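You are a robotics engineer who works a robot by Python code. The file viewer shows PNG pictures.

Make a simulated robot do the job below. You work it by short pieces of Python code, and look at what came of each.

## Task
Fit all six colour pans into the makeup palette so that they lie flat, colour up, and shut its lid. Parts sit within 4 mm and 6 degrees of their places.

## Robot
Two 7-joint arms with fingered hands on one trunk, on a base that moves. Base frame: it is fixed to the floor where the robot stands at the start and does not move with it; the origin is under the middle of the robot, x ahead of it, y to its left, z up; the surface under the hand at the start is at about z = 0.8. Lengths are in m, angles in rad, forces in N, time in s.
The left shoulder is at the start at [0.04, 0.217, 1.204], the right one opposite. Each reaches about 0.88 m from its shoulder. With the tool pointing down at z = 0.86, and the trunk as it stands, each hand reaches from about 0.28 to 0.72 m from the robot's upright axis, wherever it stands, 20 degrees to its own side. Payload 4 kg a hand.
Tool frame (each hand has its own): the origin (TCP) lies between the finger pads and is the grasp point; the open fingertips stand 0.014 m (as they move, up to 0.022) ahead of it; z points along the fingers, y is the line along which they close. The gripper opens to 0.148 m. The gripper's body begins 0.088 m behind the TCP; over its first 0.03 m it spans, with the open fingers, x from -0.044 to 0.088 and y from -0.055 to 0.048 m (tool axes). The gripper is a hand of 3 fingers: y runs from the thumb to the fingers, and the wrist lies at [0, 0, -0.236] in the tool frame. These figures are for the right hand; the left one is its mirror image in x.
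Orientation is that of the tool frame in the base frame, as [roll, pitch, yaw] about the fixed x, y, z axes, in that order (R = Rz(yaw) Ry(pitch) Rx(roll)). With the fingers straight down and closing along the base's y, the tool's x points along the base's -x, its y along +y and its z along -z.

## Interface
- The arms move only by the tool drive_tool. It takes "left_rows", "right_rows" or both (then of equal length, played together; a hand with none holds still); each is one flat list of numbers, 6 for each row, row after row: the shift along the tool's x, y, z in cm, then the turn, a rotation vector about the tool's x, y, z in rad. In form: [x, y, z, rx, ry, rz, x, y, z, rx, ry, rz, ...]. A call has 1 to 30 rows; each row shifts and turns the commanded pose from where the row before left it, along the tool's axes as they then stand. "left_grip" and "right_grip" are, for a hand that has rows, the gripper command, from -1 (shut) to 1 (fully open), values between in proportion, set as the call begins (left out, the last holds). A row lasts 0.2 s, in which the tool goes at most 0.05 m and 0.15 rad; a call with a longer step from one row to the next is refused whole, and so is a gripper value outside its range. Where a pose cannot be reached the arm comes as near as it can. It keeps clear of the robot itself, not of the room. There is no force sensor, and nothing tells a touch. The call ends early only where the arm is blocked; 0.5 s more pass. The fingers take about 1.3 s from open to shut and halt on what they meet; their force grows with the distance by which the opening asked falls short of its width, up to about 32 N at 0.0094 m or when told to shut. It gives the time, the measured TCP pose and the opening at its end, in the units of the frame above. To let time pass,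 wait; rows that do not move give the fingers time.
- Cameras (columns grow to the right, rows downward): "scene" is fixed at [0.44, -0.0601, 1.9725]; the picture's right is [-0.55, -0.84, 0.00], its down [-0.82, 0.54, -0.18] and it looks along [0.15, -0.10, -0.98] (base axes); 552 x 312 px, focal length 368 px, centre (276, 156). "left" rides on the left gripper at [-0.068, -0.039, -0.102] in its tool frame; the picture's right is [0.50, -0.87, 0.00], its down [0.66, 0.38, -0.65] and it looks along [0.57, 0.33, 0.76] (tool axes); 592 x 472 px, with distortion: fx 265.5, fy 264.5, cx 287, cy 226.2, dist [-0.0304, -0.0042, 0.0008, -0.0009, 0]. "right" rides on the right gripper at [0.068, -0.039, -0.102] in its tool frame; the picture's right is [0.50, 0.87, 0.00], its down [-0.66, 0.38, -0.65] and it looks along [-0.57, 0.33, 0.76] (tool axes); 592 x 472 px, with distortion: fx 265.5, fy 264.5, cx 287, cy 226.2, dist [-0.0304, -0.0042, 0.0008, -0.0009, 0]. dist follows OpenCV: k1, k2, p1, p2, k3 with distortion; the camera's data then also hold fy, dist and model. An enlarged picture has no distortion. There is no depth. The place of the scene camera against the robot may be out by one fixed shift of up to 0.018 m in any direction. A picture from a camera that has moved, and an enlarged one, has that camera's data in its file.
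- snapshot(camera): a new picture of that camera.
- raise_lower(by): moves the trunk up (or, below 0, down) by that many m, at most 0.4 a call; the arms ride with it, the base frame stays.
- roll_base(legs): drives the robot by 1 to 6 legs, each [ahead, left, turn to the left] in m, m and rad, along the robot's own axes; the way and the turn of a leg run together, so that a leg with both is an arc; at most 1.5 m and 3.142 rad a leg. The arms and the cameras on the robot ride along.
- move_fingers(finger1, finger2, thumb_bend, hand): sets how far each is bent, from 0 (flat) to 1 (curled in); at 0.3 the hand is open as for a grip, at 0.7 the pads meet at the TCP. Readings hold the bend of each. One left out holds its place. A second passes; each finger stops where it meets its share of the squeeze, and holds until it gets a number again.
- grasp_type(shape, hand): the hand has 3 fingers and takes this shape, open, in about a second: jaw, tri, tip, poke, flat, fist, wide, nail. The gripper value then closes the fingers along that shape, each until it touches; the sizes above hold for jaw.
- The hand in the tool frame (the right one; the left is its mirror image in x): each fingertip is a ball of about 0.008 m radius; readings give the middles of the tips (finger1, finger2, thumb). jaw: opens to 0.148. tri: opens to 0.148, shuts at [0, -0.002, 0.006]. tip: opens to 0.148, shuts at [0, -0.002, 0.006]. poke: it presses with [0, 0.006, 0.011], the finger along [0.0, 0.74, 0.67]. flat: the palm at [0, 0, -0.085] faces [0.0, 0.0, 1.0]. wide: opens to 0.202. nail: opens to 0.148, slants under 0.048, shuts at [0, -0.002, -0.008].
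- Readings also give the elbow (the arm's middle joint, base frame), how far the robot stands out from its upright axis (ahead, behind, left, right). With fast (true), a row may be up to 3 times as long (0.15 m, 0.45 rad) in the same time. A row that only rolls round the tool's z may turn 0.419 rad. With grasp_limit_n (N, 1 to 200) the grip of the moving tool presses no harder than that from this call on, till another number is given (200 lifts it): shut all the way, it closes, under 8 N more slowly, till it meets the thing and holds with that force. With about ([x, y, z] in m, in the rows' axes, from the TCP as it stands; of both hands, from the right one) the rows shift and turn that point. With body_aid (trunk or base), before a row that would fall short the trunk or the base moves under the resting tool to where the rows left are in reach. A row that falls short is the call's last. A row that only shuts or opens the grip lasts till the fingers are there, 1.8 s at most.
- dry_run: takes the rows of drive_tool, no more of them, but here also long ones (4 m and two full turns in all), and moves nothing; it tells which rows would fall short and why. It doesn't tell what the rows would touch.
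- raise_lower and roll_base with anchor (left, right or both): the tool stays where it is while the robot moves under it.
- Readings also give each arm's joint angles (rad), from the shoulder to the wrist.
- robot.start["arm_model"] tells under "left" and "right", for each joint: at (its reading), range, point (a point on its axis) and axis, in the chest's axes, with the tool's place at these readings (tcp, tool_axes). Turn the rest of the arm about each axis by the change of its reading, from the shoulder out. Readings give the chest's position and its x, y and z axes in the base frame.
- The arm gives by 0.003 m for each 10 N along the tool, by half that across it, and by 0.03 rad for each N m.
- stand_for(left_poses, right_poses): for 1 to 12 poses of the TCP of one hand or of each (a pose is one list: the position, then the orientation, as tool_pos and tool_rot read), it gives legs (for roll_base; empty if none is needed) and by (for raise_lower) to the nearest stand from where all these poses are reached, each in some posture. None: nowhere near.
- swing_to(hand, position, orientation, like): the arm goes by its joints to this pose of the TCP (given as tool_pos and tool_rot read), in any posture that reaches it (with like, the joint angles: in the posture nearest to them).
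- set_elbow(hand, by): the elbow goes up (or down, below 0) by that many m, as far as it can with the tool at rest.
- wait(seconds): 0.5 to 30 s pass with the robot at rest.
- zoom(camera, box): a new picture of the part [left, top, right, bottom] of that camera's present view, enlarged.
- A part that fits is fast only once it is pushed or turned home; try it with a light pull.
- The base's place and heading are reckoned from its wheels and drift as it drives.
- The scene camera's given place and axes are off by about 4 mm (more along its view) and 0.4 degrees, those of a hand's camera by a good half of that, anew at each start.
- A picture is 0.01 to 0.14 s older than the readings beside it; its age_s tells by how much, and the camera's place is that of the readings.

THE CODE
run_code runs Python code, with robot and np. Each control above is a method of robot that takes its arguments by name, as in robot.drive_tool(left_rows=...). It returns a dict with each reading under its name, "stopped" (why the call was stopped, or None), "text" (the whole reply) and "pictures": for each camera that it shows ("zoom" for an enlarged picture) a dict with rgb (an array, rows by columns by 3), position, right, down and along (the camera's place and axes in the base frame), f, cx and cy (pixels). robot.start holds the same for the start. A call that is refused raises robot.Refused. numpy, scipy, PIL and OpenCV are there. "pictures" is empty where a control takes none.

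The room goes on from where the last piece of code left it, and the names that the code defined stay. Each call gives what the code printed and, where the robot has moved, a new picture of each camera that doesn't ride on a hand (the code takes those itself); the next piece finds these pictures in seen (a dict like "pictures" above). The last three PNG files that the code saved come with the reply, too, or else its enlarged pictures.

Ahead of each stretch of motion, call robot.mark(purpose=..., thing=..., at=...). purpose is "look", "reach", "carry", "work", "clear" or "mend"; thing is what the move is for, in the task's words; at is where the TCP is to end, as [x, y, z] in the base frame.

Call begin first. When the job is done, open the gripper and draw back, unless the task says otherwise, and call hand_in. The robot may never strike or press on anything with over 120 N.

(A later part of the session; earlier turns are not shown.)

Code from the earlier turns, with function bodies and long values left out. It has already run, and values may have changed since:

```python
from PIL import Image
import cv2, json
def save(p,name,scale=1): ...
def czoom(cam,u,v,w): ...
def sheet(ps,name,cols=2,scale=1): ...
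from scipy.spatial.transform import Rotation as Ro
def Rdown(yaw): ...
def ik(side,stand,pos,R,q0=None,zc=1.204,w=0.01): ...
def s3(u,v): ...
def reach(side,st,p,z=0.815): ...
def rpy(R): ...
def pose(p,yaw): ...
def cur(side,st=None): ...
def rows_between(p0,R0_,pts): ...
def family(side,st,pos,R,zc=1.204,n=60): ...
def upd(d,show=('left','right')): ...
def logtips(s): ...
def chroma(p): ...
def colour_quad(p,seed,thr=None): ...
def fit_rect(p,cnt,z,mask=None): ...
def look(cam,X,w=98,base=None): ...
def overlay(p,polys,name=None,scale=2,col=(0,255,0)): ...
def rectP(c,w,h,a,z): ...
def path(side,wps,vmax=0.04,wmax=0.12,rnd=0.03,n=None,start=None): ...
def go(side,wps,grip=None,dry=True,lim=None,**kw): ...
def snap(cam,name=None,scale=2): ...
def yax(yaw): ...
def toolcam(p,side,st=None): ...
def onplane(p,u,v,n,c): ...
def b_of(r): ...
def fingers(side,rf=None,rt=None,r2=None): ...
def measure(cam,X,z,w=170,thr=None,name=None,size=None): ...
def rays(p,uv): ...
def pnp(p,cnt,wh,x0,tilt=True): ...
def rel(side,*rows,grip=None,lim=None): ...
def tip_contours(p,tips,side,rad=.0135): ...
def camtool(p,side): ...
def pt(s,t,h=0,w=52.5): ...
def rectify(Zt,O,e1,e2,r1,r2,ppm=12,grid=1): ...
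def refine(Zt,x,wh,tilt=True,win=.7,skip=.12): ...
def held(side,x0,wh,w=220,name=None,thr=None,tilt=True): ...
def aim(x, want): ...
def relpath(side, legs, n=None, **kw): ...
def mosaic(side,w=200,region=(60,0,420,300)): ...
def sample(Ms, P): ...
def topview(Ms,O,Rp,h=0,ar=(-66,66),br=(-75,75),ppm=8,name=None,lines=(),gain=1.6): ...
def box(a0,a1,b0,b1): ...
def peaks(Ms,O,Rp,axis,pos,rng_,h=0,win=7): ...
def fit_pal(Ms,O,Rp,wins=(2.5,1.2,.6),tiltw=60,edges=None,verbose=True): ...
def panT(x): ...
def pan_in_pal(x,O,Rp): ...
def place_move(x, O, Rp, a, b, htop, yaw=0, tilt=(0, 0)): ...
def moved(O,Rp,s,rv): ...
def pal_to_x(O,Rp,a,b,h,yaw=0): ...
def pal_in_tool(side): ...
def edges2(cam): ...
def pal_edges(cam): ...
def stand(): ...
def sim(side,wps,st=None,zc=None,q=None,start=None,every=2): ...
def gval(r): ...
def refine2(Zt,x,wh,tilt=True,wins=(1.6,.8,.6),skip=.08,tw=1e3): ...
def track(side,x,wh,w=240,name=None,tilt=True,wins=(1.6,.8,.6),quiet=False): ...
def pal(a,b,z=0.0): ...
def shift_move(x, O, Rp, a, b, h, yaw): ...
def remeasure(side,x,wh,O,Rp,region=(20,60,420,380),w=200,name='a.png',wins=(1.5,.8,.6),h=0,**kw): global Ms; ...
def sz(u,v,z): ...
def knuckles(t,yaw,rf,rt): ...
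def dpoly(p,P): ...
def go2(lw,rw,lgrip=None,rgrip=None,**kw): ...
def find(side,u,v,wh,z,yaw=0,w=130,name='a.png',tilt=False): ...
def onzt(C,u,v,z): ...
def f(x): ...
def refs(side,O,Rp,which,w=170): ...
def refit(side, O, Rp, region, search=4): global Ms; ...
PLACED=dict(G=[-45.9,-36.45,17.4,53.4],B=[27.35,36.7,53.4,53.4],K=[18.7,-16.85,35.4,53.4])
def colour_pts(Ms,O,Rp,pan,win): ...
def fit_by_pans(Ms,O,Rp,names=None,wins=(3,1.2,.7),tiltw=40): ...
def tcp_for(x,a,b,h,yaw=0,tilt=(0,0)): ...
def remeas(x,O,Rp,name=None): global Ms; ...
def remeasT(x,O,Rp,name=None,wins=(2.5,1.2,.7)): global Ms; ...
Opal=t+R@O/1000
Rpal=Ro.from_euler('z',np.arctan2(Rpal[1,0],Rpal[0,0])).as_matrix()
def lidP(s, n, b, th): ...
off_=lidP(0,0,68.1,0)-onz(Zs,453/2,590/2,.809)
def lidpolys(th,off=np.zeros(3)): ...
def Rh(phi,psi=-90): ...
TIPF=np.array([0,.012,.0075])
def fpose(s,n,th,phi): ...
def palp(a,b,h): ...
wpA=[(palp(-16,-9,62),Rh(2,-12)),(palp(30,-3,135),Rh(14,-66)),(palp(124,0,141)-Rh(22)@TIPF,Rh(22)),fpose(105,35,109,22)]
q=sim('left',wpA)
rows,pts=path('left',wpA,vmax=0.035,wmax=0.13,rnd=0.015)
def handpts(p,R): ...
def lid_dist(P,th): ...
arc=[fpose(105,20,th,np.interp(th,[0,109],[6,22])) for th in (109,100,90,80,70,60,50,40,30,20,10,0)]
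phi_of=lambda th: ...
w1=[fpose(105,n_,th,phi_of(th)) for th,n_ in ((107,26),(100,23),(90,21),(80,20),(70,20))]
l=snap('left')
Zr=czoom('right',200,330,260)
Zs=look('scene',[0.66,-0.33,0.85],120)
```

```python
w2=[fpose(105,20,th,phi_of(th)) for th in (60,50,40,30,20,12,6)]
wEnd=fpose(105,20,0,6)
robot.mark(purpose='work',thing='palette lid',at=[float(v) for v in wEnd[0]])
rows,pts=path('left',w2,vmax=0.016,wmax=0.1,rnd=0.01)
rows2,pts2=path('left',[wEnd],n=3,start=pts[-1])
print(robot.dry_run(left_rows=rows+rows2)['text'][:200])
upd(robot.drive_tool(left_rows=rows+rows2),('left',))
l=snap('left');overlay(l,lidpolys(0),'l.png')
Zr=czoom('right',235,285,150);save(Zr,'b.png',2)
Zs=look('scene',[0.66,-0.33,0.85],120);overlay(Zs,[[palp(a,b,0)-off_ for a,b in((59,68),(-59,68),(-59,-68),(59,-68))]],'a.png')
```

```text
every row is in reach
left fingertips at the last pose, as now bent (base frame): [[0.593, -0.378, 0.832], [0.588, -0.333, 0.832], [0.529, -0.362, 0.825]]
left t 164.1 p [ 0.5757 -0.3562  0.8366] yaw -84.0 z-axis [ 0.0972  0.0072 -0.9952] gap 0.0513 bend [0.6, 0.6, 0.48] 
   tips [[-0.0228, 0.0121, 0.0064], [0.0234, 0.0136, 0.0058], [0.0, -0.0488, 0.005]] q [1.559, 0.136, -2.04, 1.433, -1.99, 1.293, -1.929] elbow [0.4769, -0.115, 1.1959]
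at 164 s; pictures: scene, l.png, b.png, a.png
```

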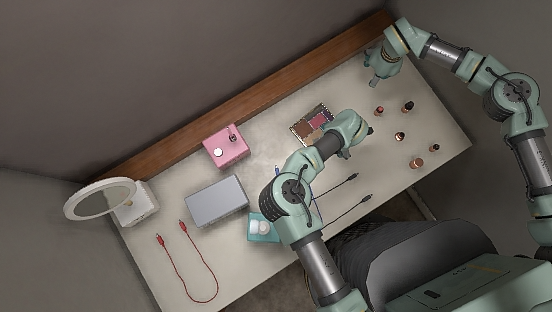

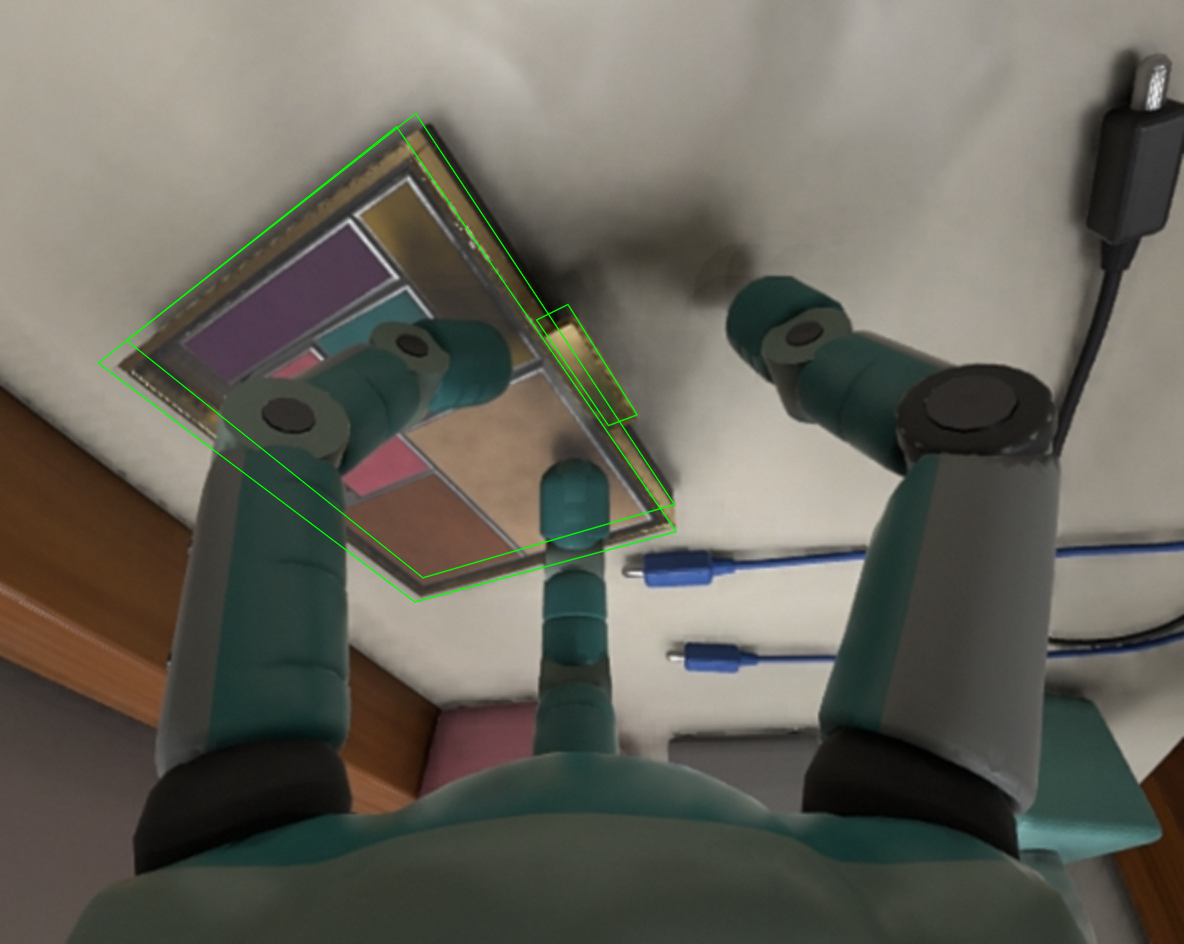

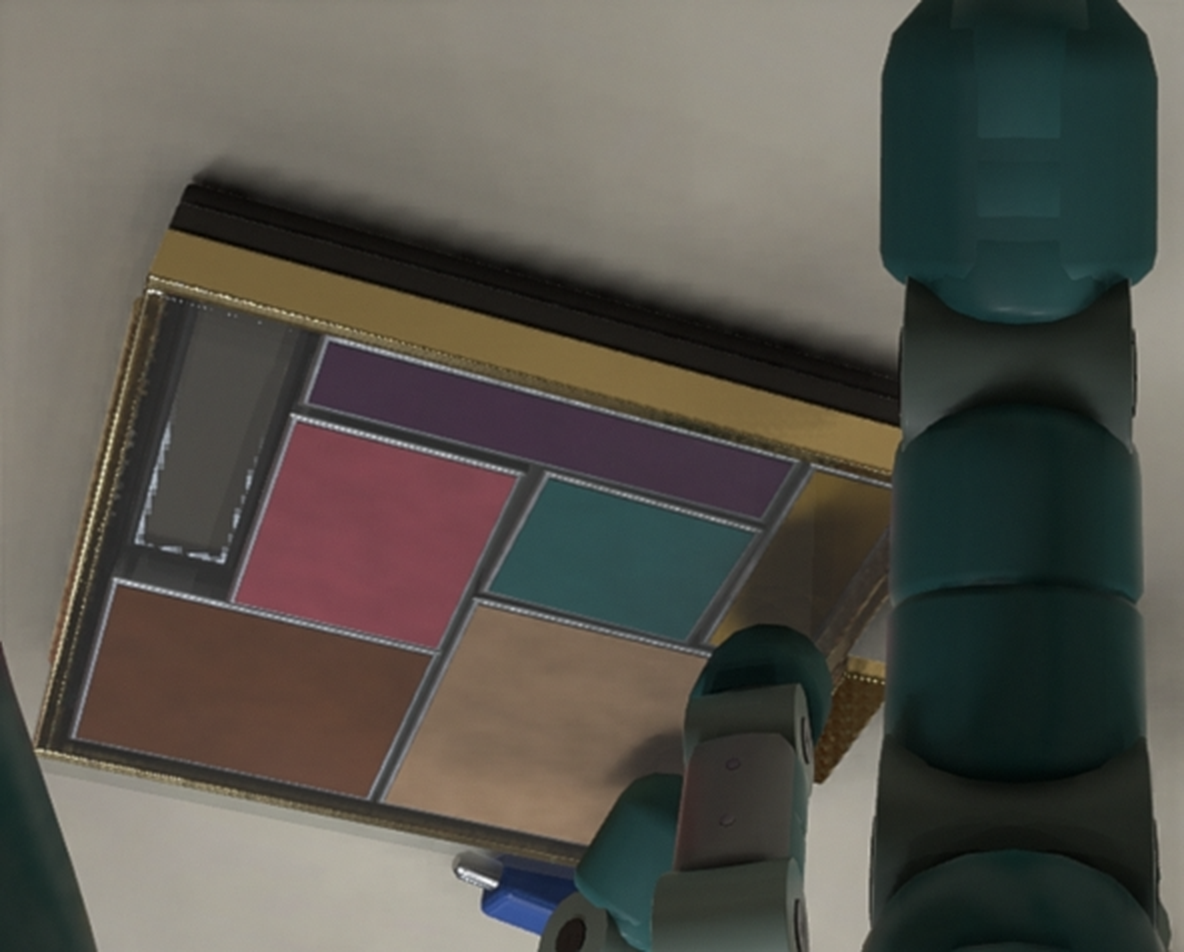

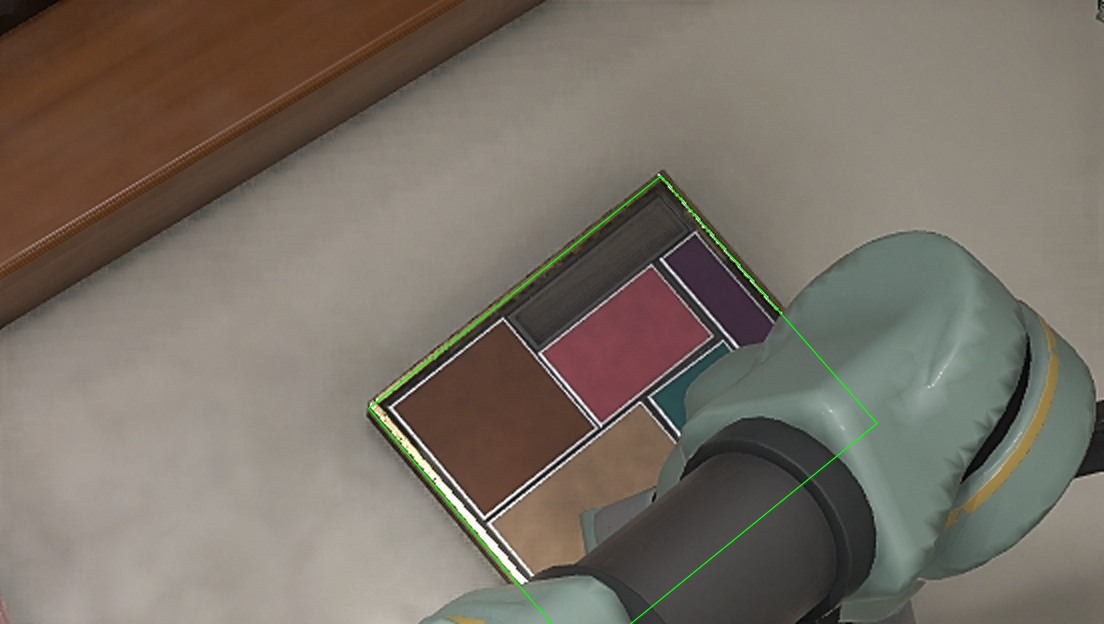

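```python
Z1=czoom('right',205,260,60);Z2_=czoom('right',255,272,60);Z3=czoom('left',225,95,100);Z4=czoom('left',310,225,110)
sheet([Z1,Z2_,Z3,Z4],'a.png',2,1)
im=np.asarray(Image.open('a.png')).astype(float);Image.fromarray((255*(im/255)**.55).astype('uint8')).save('a.png')
# rectify the right side face as seen by the right camera
Zr=czoom('right',228,272,110);C=camtool(Zr,'right');tr,Rr_=cur('right')
Or=Rr_.T@(Opal-tr)*1000;Rpr=Rr_.T@Rpal
Mr=mosaic('right',region=(150,220,350,380))
Or,Rpr=fit_by_pans(Mr,Or,Rpr,names=['B','K','U','P','T'],wins=(5,2.5,1,.7))
a_=np.arange(66,-66,-.1);h_=np.arange(16,-12,-.1);A2,H2=np.meshgrid(a_,h_)
c,ok=sample([C],Or+np.c_[A2.ravel(),np.full(A2.size,-68.1),H2.ravel()]@Rpr.T)
im=(255*(c.reshape(*A2.shape,3).clip(0,255)/255)**.55).astype('uint8');im[160,::8]=(0,255,0)
Image.fromarray(im).resize((1320,560)).save('b.png')
```

```text
O [-229.1378   29.548    92.4298] up [-0.0042 -0.0102 -0.9999] {'Ba+': (5, -0.02), 'Ba-': (8, 0.2), 'Bb+': (8, -0.19), 'Ka+': (16, -0.01), 'Ka-': (20, 0.13), 'Kb+': (2, 0.22), 'Kb-': (1, 0.56), 'Ua+': (7, -0.11), 'Ua-': (8, -0.07), 'Ub+': (26, -0.01), 'Pa+': (19, -0.19), 'Pa-': (1, -0.72), 'Pb+': (7, 0.06), 'Pb-': (2, 0.29), 'Ta+': (13, 0.0), 'Ta-': (13, 0.15), 'Tb+': (2, -0.3), 'Tb-': (3, -0.05)}
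at 164 s; pictures: a.png, b.png
```

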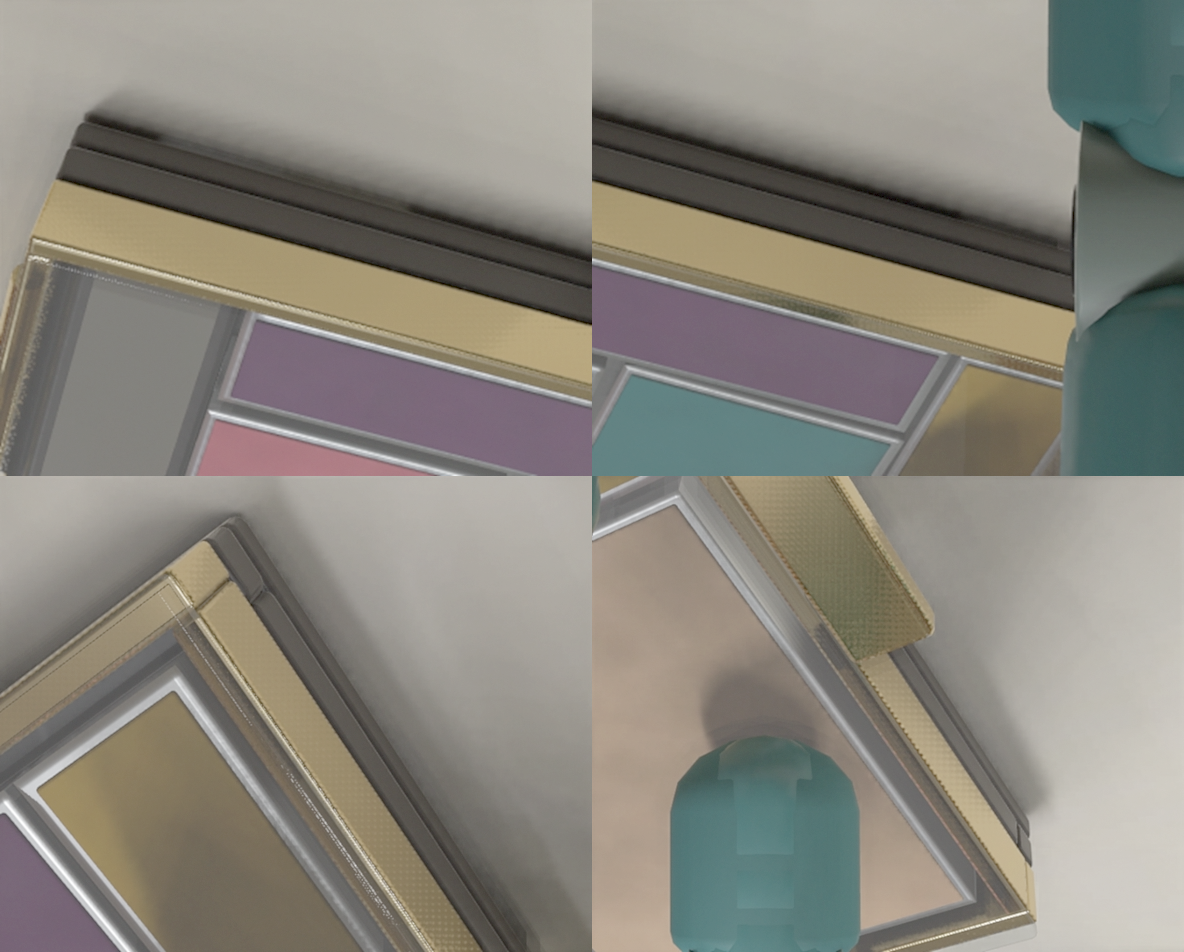

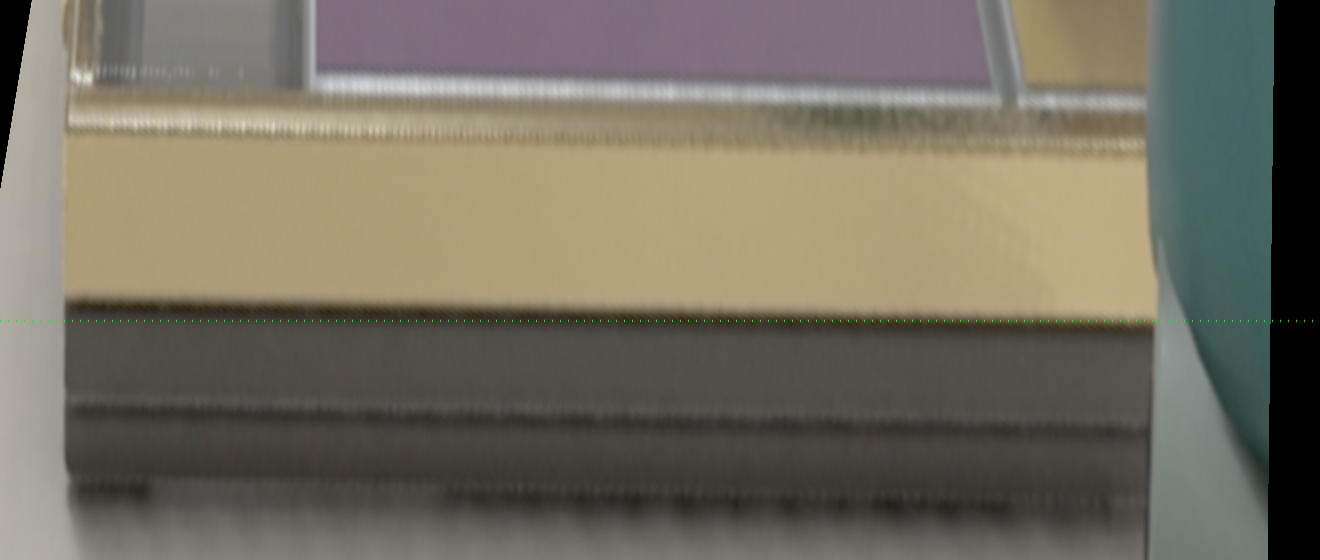

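```python
t,R=cur('left')
end=np.array([0.48,-0.25,0.98])
wl=[(t+[-0.02,0.02,0.085],R),(end,Rdown(np.radians(-75)))]
sim('left',[(t+[0,0,0.03],R)]+wl)
robot.mark(purpose='clear',thing='palette lid',at=[float(v) for v in end])
go('left',[(t+[0,0,0.03],R)],n=2)
rows,pts=path('left',wl,vmax=0.035)
a=dict(left_rows=rows,right_rows=[0.0]*len(rows))
tx=robot.dry_run(**a)['text'];print(tx[:120])
if 'every row is in reach' in tx: upd(robot.drive_tool(left_grip=1,right_grip=1,grasp_limit_n=200,**a))
s=snap('scene','s.png',3)
Zs=look('scene',[0.63,-0.345,0.81],92);overlay(Zs,[[palp(a,b,0)-off_ for a,b in((59,68),(-59,68),(-59,-68),(59,-68))]],'a.png')
Zr=czoom('right',235,285,150);save(Zr,'b.png',2)
```

```text
[ 0.576 -0.356  0.855] elbow [ 0.483 -0.115  1.209] [ 1.58  0.15 -2.03  1.45 -1.97  1.31 -1.95] 0.0
[ 0.554 -0.334  0.918] elbow [ 0.481 -0.081  1.258] [ 1.72  0.24 -2.    1.66 -1.94  1.38 -1.9 ] 0.0
[ 0.512 -0.287  0.955] elbow [ 0.471 -0.027  1.285] [ 1.8   0.38 -1.98  1.88 -1.91  1.44 -1.78] 0.0
[ 0.48 -0.25  0.98] elbow [0.457 0.015 1.301] [ 1.86  0.5  -1.96  2.04 -1.87  1.48 -1.71] 0.0
left t 165.1 p [ 0.5758 -0.3566  0.8671] yaw -83.9 z-axis [ 0.0972  0.0074 -0.9952] gap 0.0513 bend [0.6, 0.6, 0.48] 
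   tips [[-0.0228, 0.0121, 0.0064], [0.0234, 0.0136, 0.0058], [0.0, -0.0488, 0.005]] q [1.616, 0.147, -2.025, 1.468, -1.96, 1.33, -1.941] elbow [0.479, -0.1128, 1.2196]
every row is in reach
left fingertips at the last pose, as now bent (base frame): [[0.5, -0.269, 0.973], [0.488, -0.225,
left t 167.7 p [ 0.4826 -0.2493  0.9802] yaw -75.2 z-axis [ 0.003   0.0029 -1.    ] gap 0.1472 bend [0.3, 0.3, 0.3] 
   tips [[-0.0716, 0.0412, 0.0055], [0.0711, 0.0416, 0.0058], [-0.0002, -0.0813, 0.006]] q [1.885, 0.503, -1.95, 2.046, -1.861, 1.489, -1.712] elbow [0.4542, 0.0176, 1.3032]
right t 167.7 p [ 0.6644 -0.5788  0.8988] yaw 89.9 z-axis [ 0.0016  0.002  -1.    ] gap 0.1468 bend [0.3, 0.3, 0.31] 
   tips [[0.0712, 0.0411, 0.0064], [-0.0718, 0.0411, 0.0055], [0.0, -0.0814, 0.0049]] q [1.538, 0.339, -1.792, 0.887, -1.934, 1.63, -0.079] elbow [0.3981, -0.6595, 1.1924]
at 168 s; pictures: scene, s.png, a.png, b.png
```

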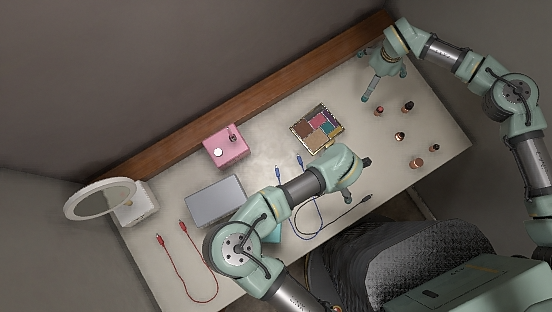

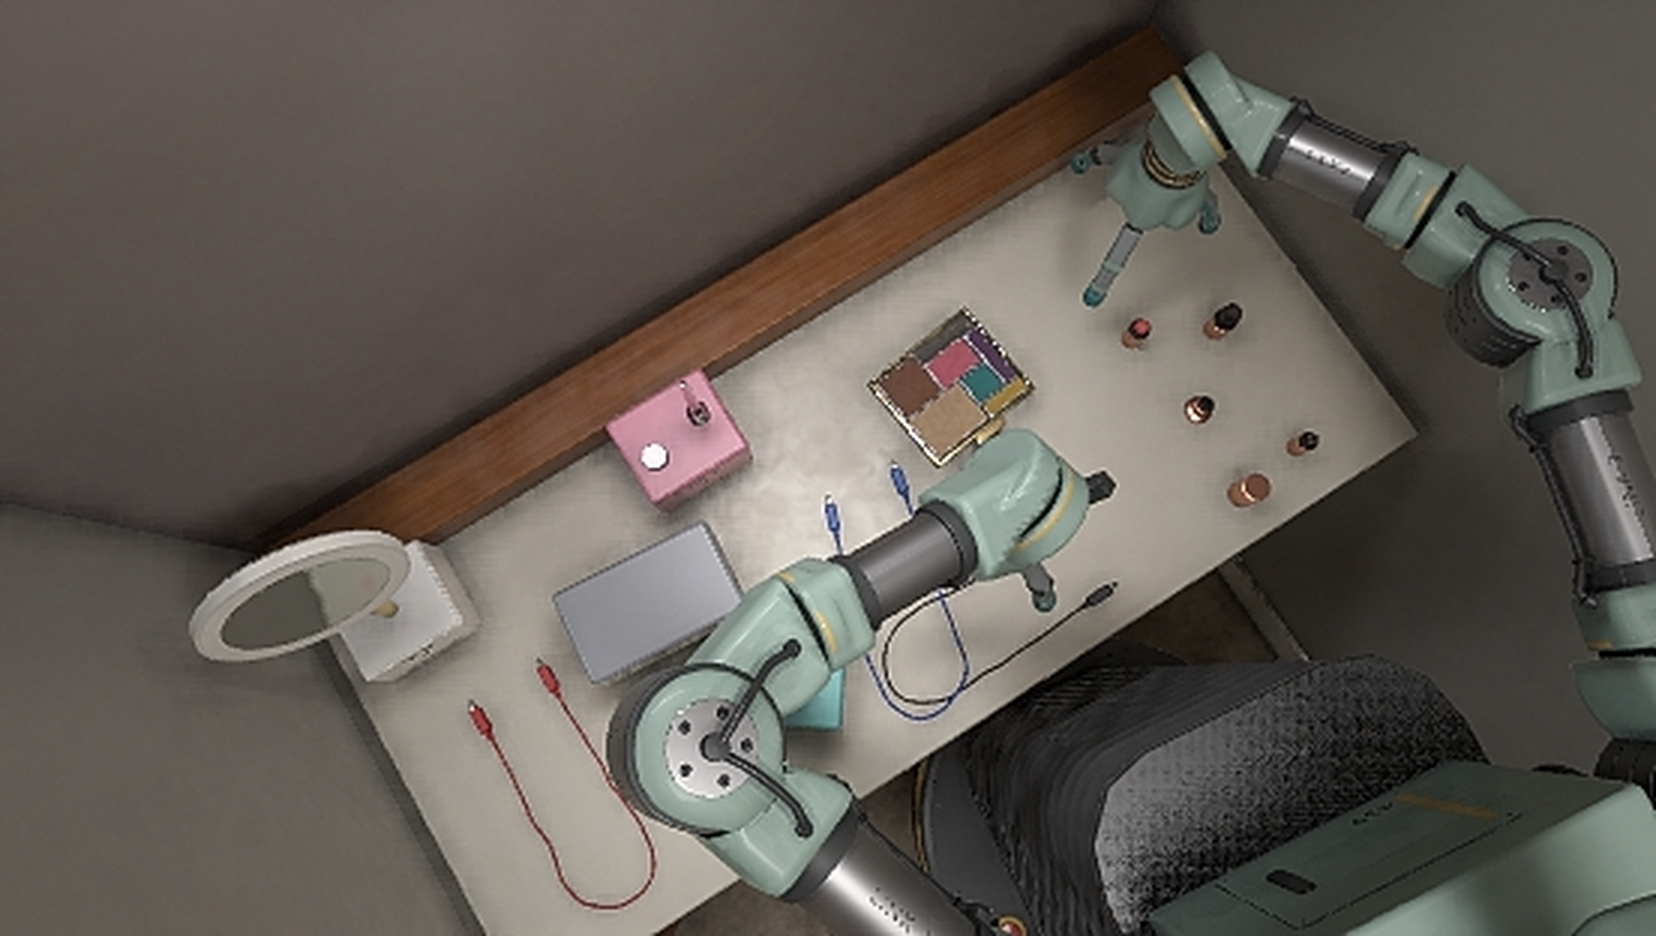

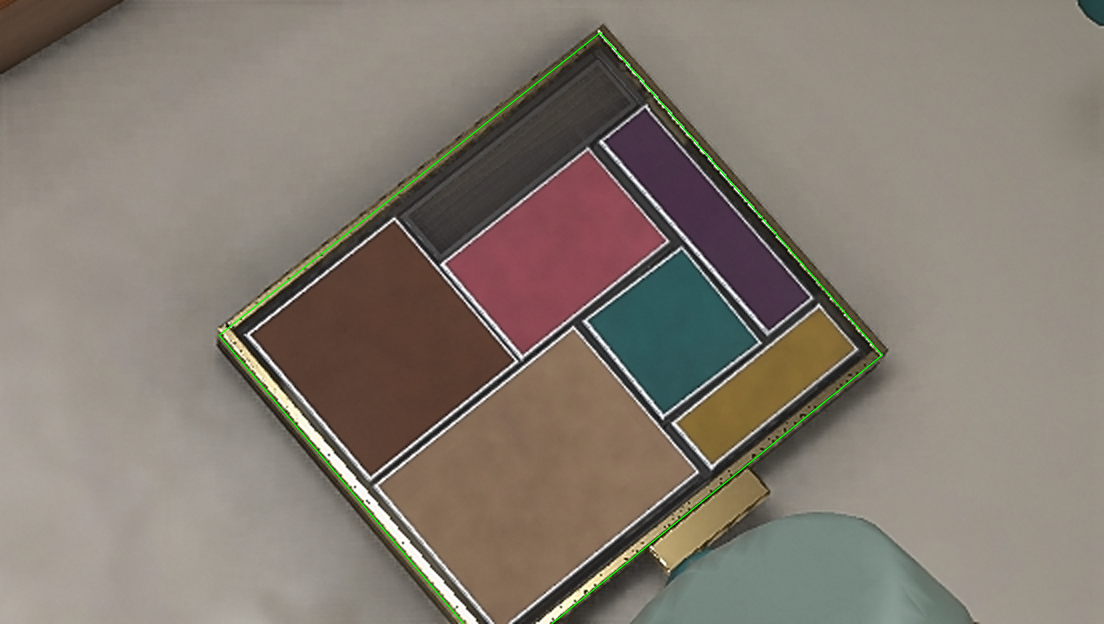

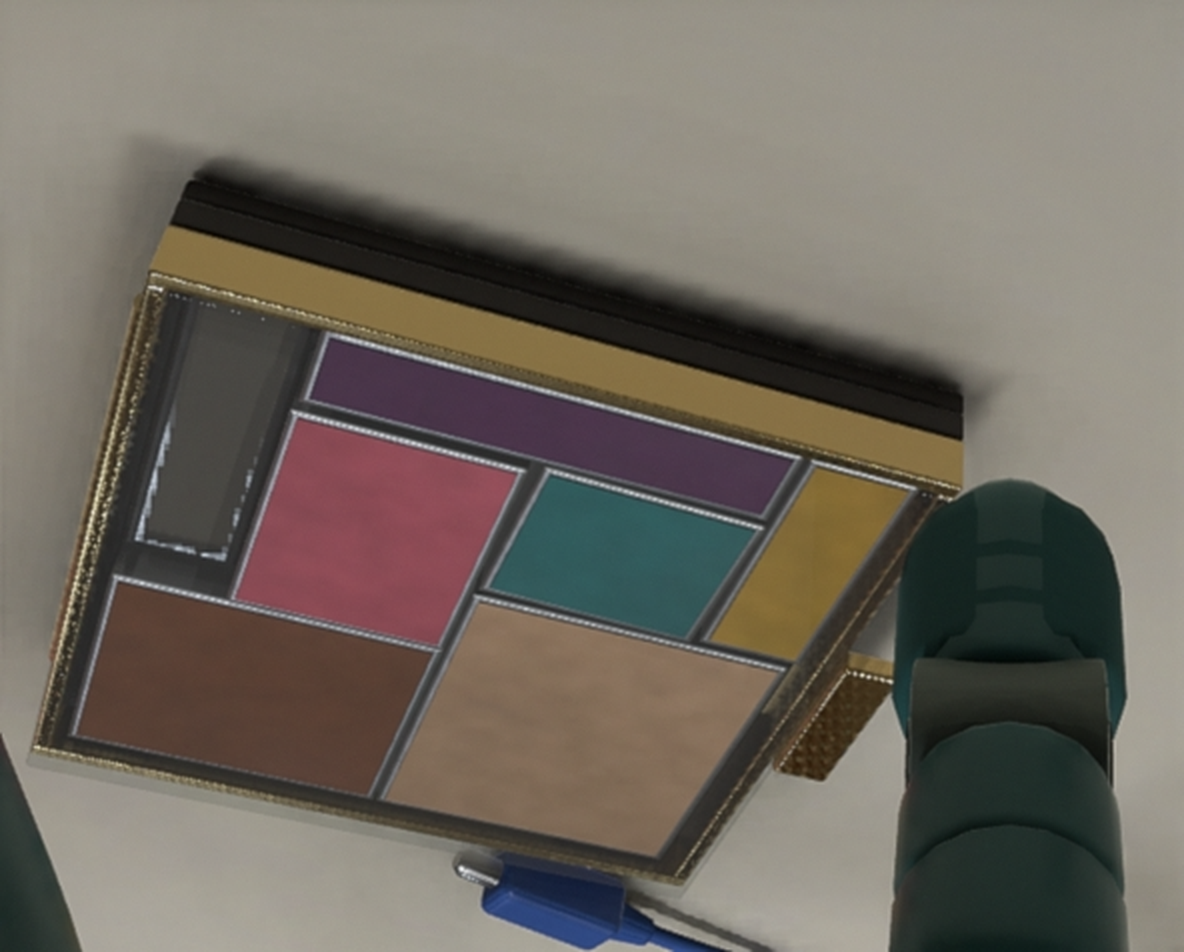

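```python
sheet([robot.start['pictures']['scene'],s],'a.png',1,2)
nom={'B':(27,36),'K':(18,-18),'U':(0,-54),'P':(-27,27),'T':(-18,-27),'G':(-45,-36)}
print({k:round(float(np.hypot(PLACED[k][0]-v[0],PLACED[k][1]-v[1])),1) for k,v in nom.items()})
```

```text
{'B': 0.8, 'K': 1.3, 'U': 0.8, 'P': 0.7, 'T': 0.5, 'G': 1.1}
at 168 s; pictures: a.png
```

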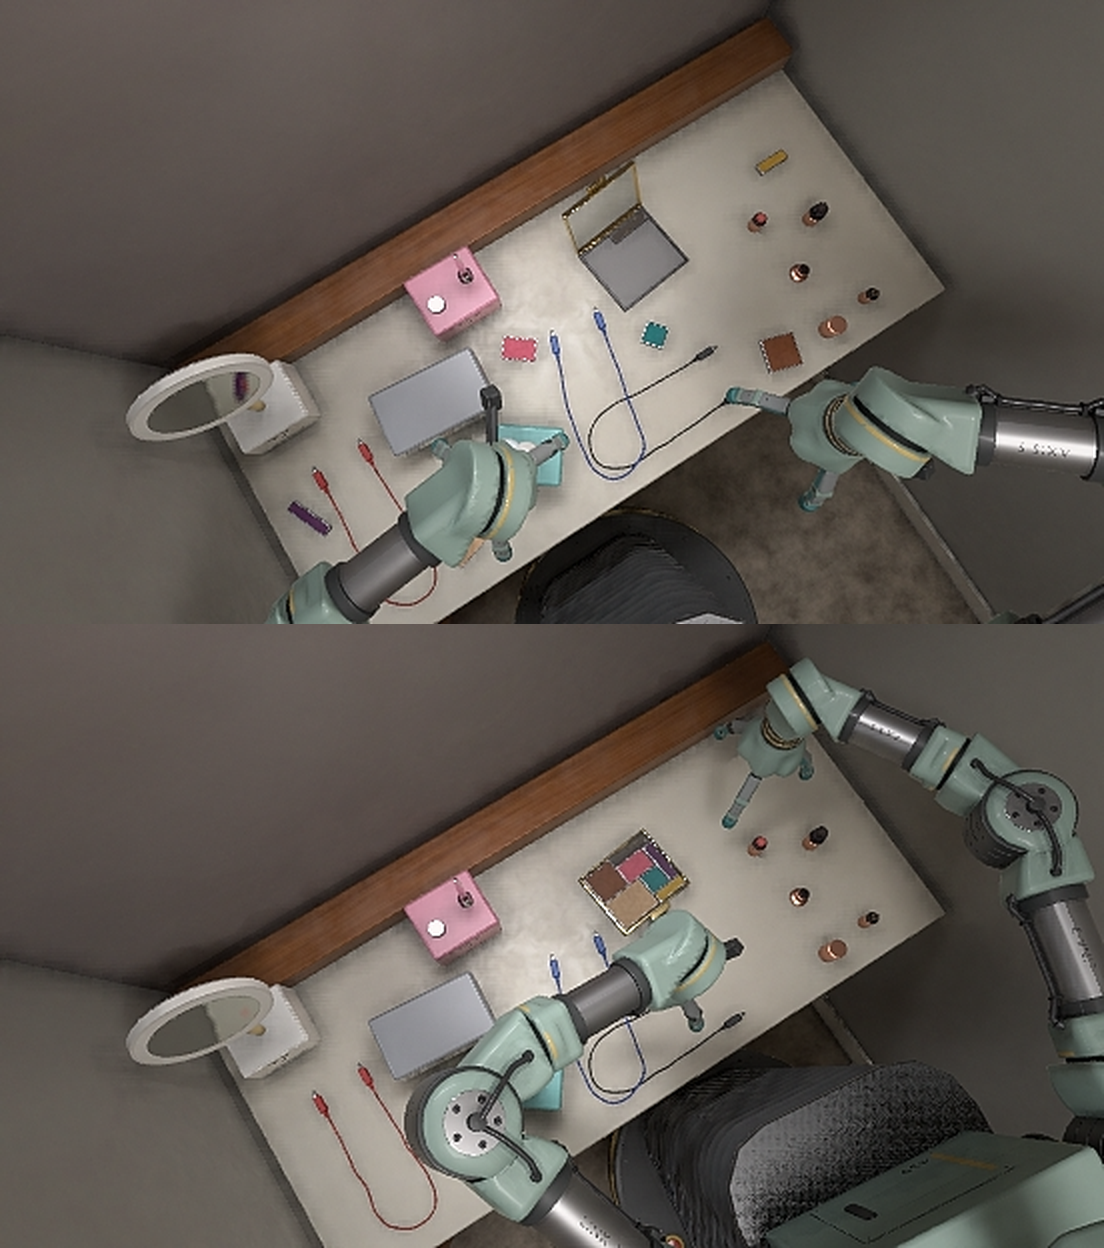

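```python
a0=np.asarray(robot.start['pictures']['scene']['rgb']).astype(float);a1=np.asarray(s['rgb']).astype(float)
g_=np.median(a0[20:120,20:200])/np.median(a1[20:120,20:200])
df=np.clip(np.abs(a0-a1*g_)*4,0,255)
cr=lambda a:cv2.resize(a[165:240,55:170].astype('uint8'),None,fx=5,fy=5,interpolation=cv2.INTER_CUBIC)
Image.fromarray(np.vstack([np.hstack([cr(a0),cr(a1)]),cv2.resize(df.astype('uint8'),(1150,650))])).save('a.png')
```

```text
at 168 s; pictures: a.png
```

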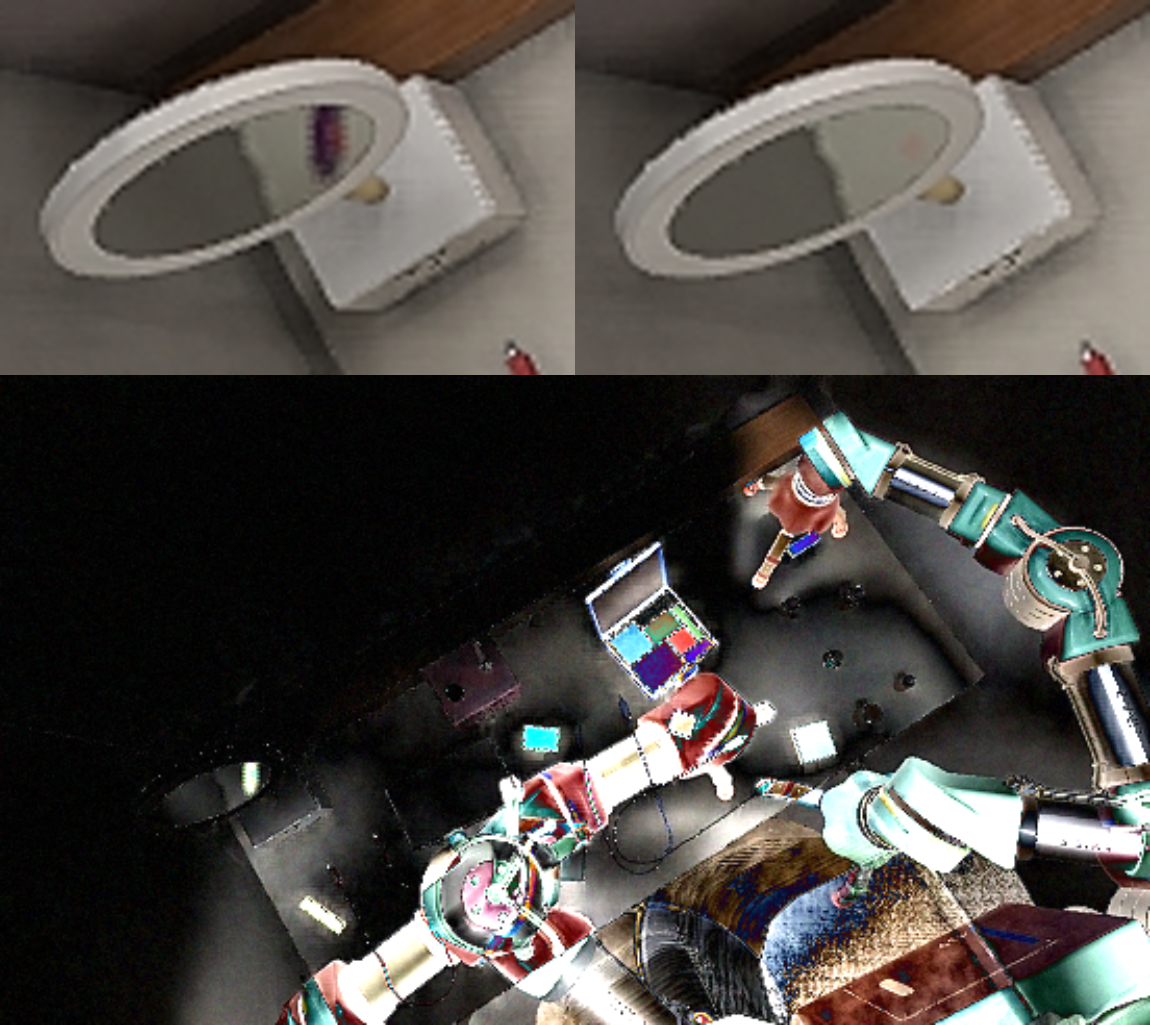

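```python
l=snap('left','l.png',2)
```

```text
at 168 s; pictures: l.png
```

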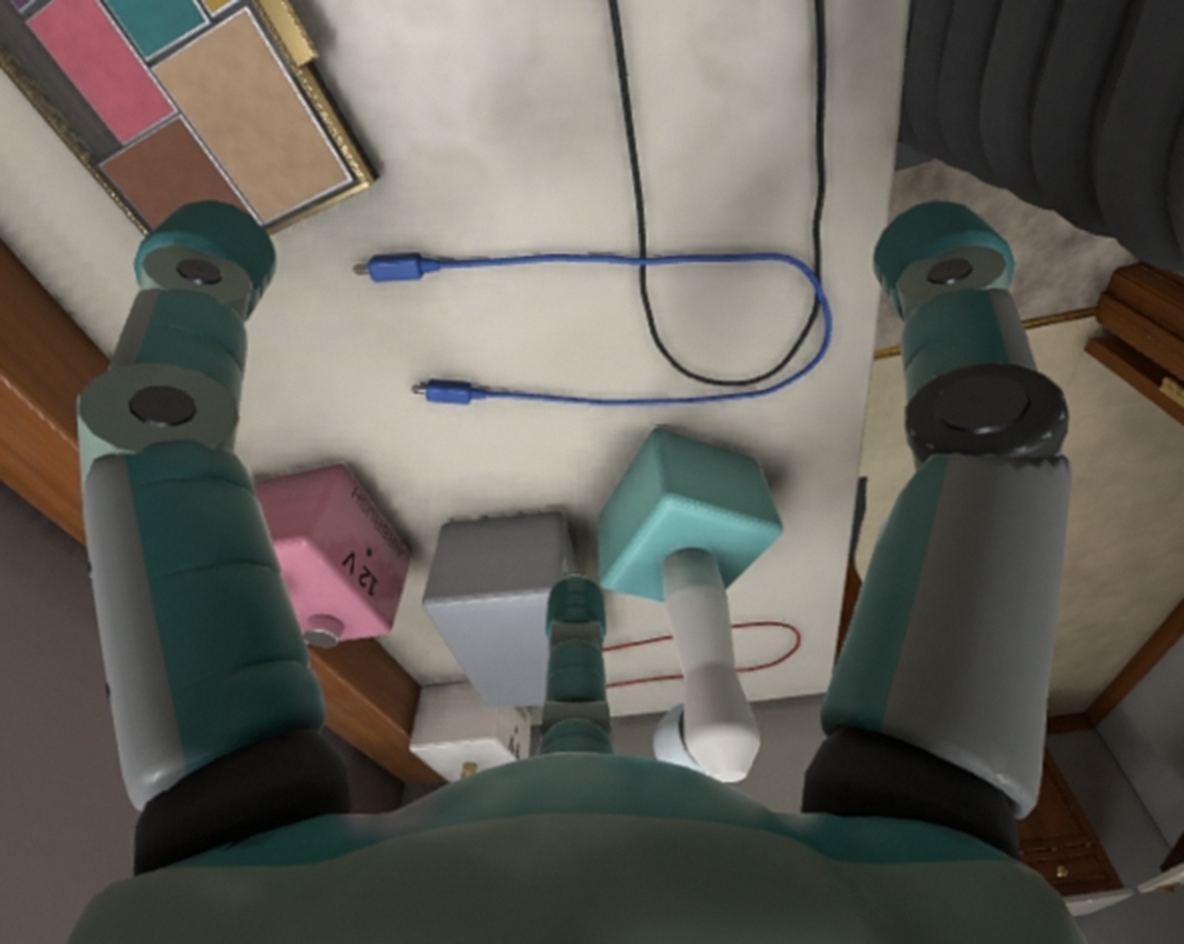

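Request:
hand_in()

```text
Handed in.
```

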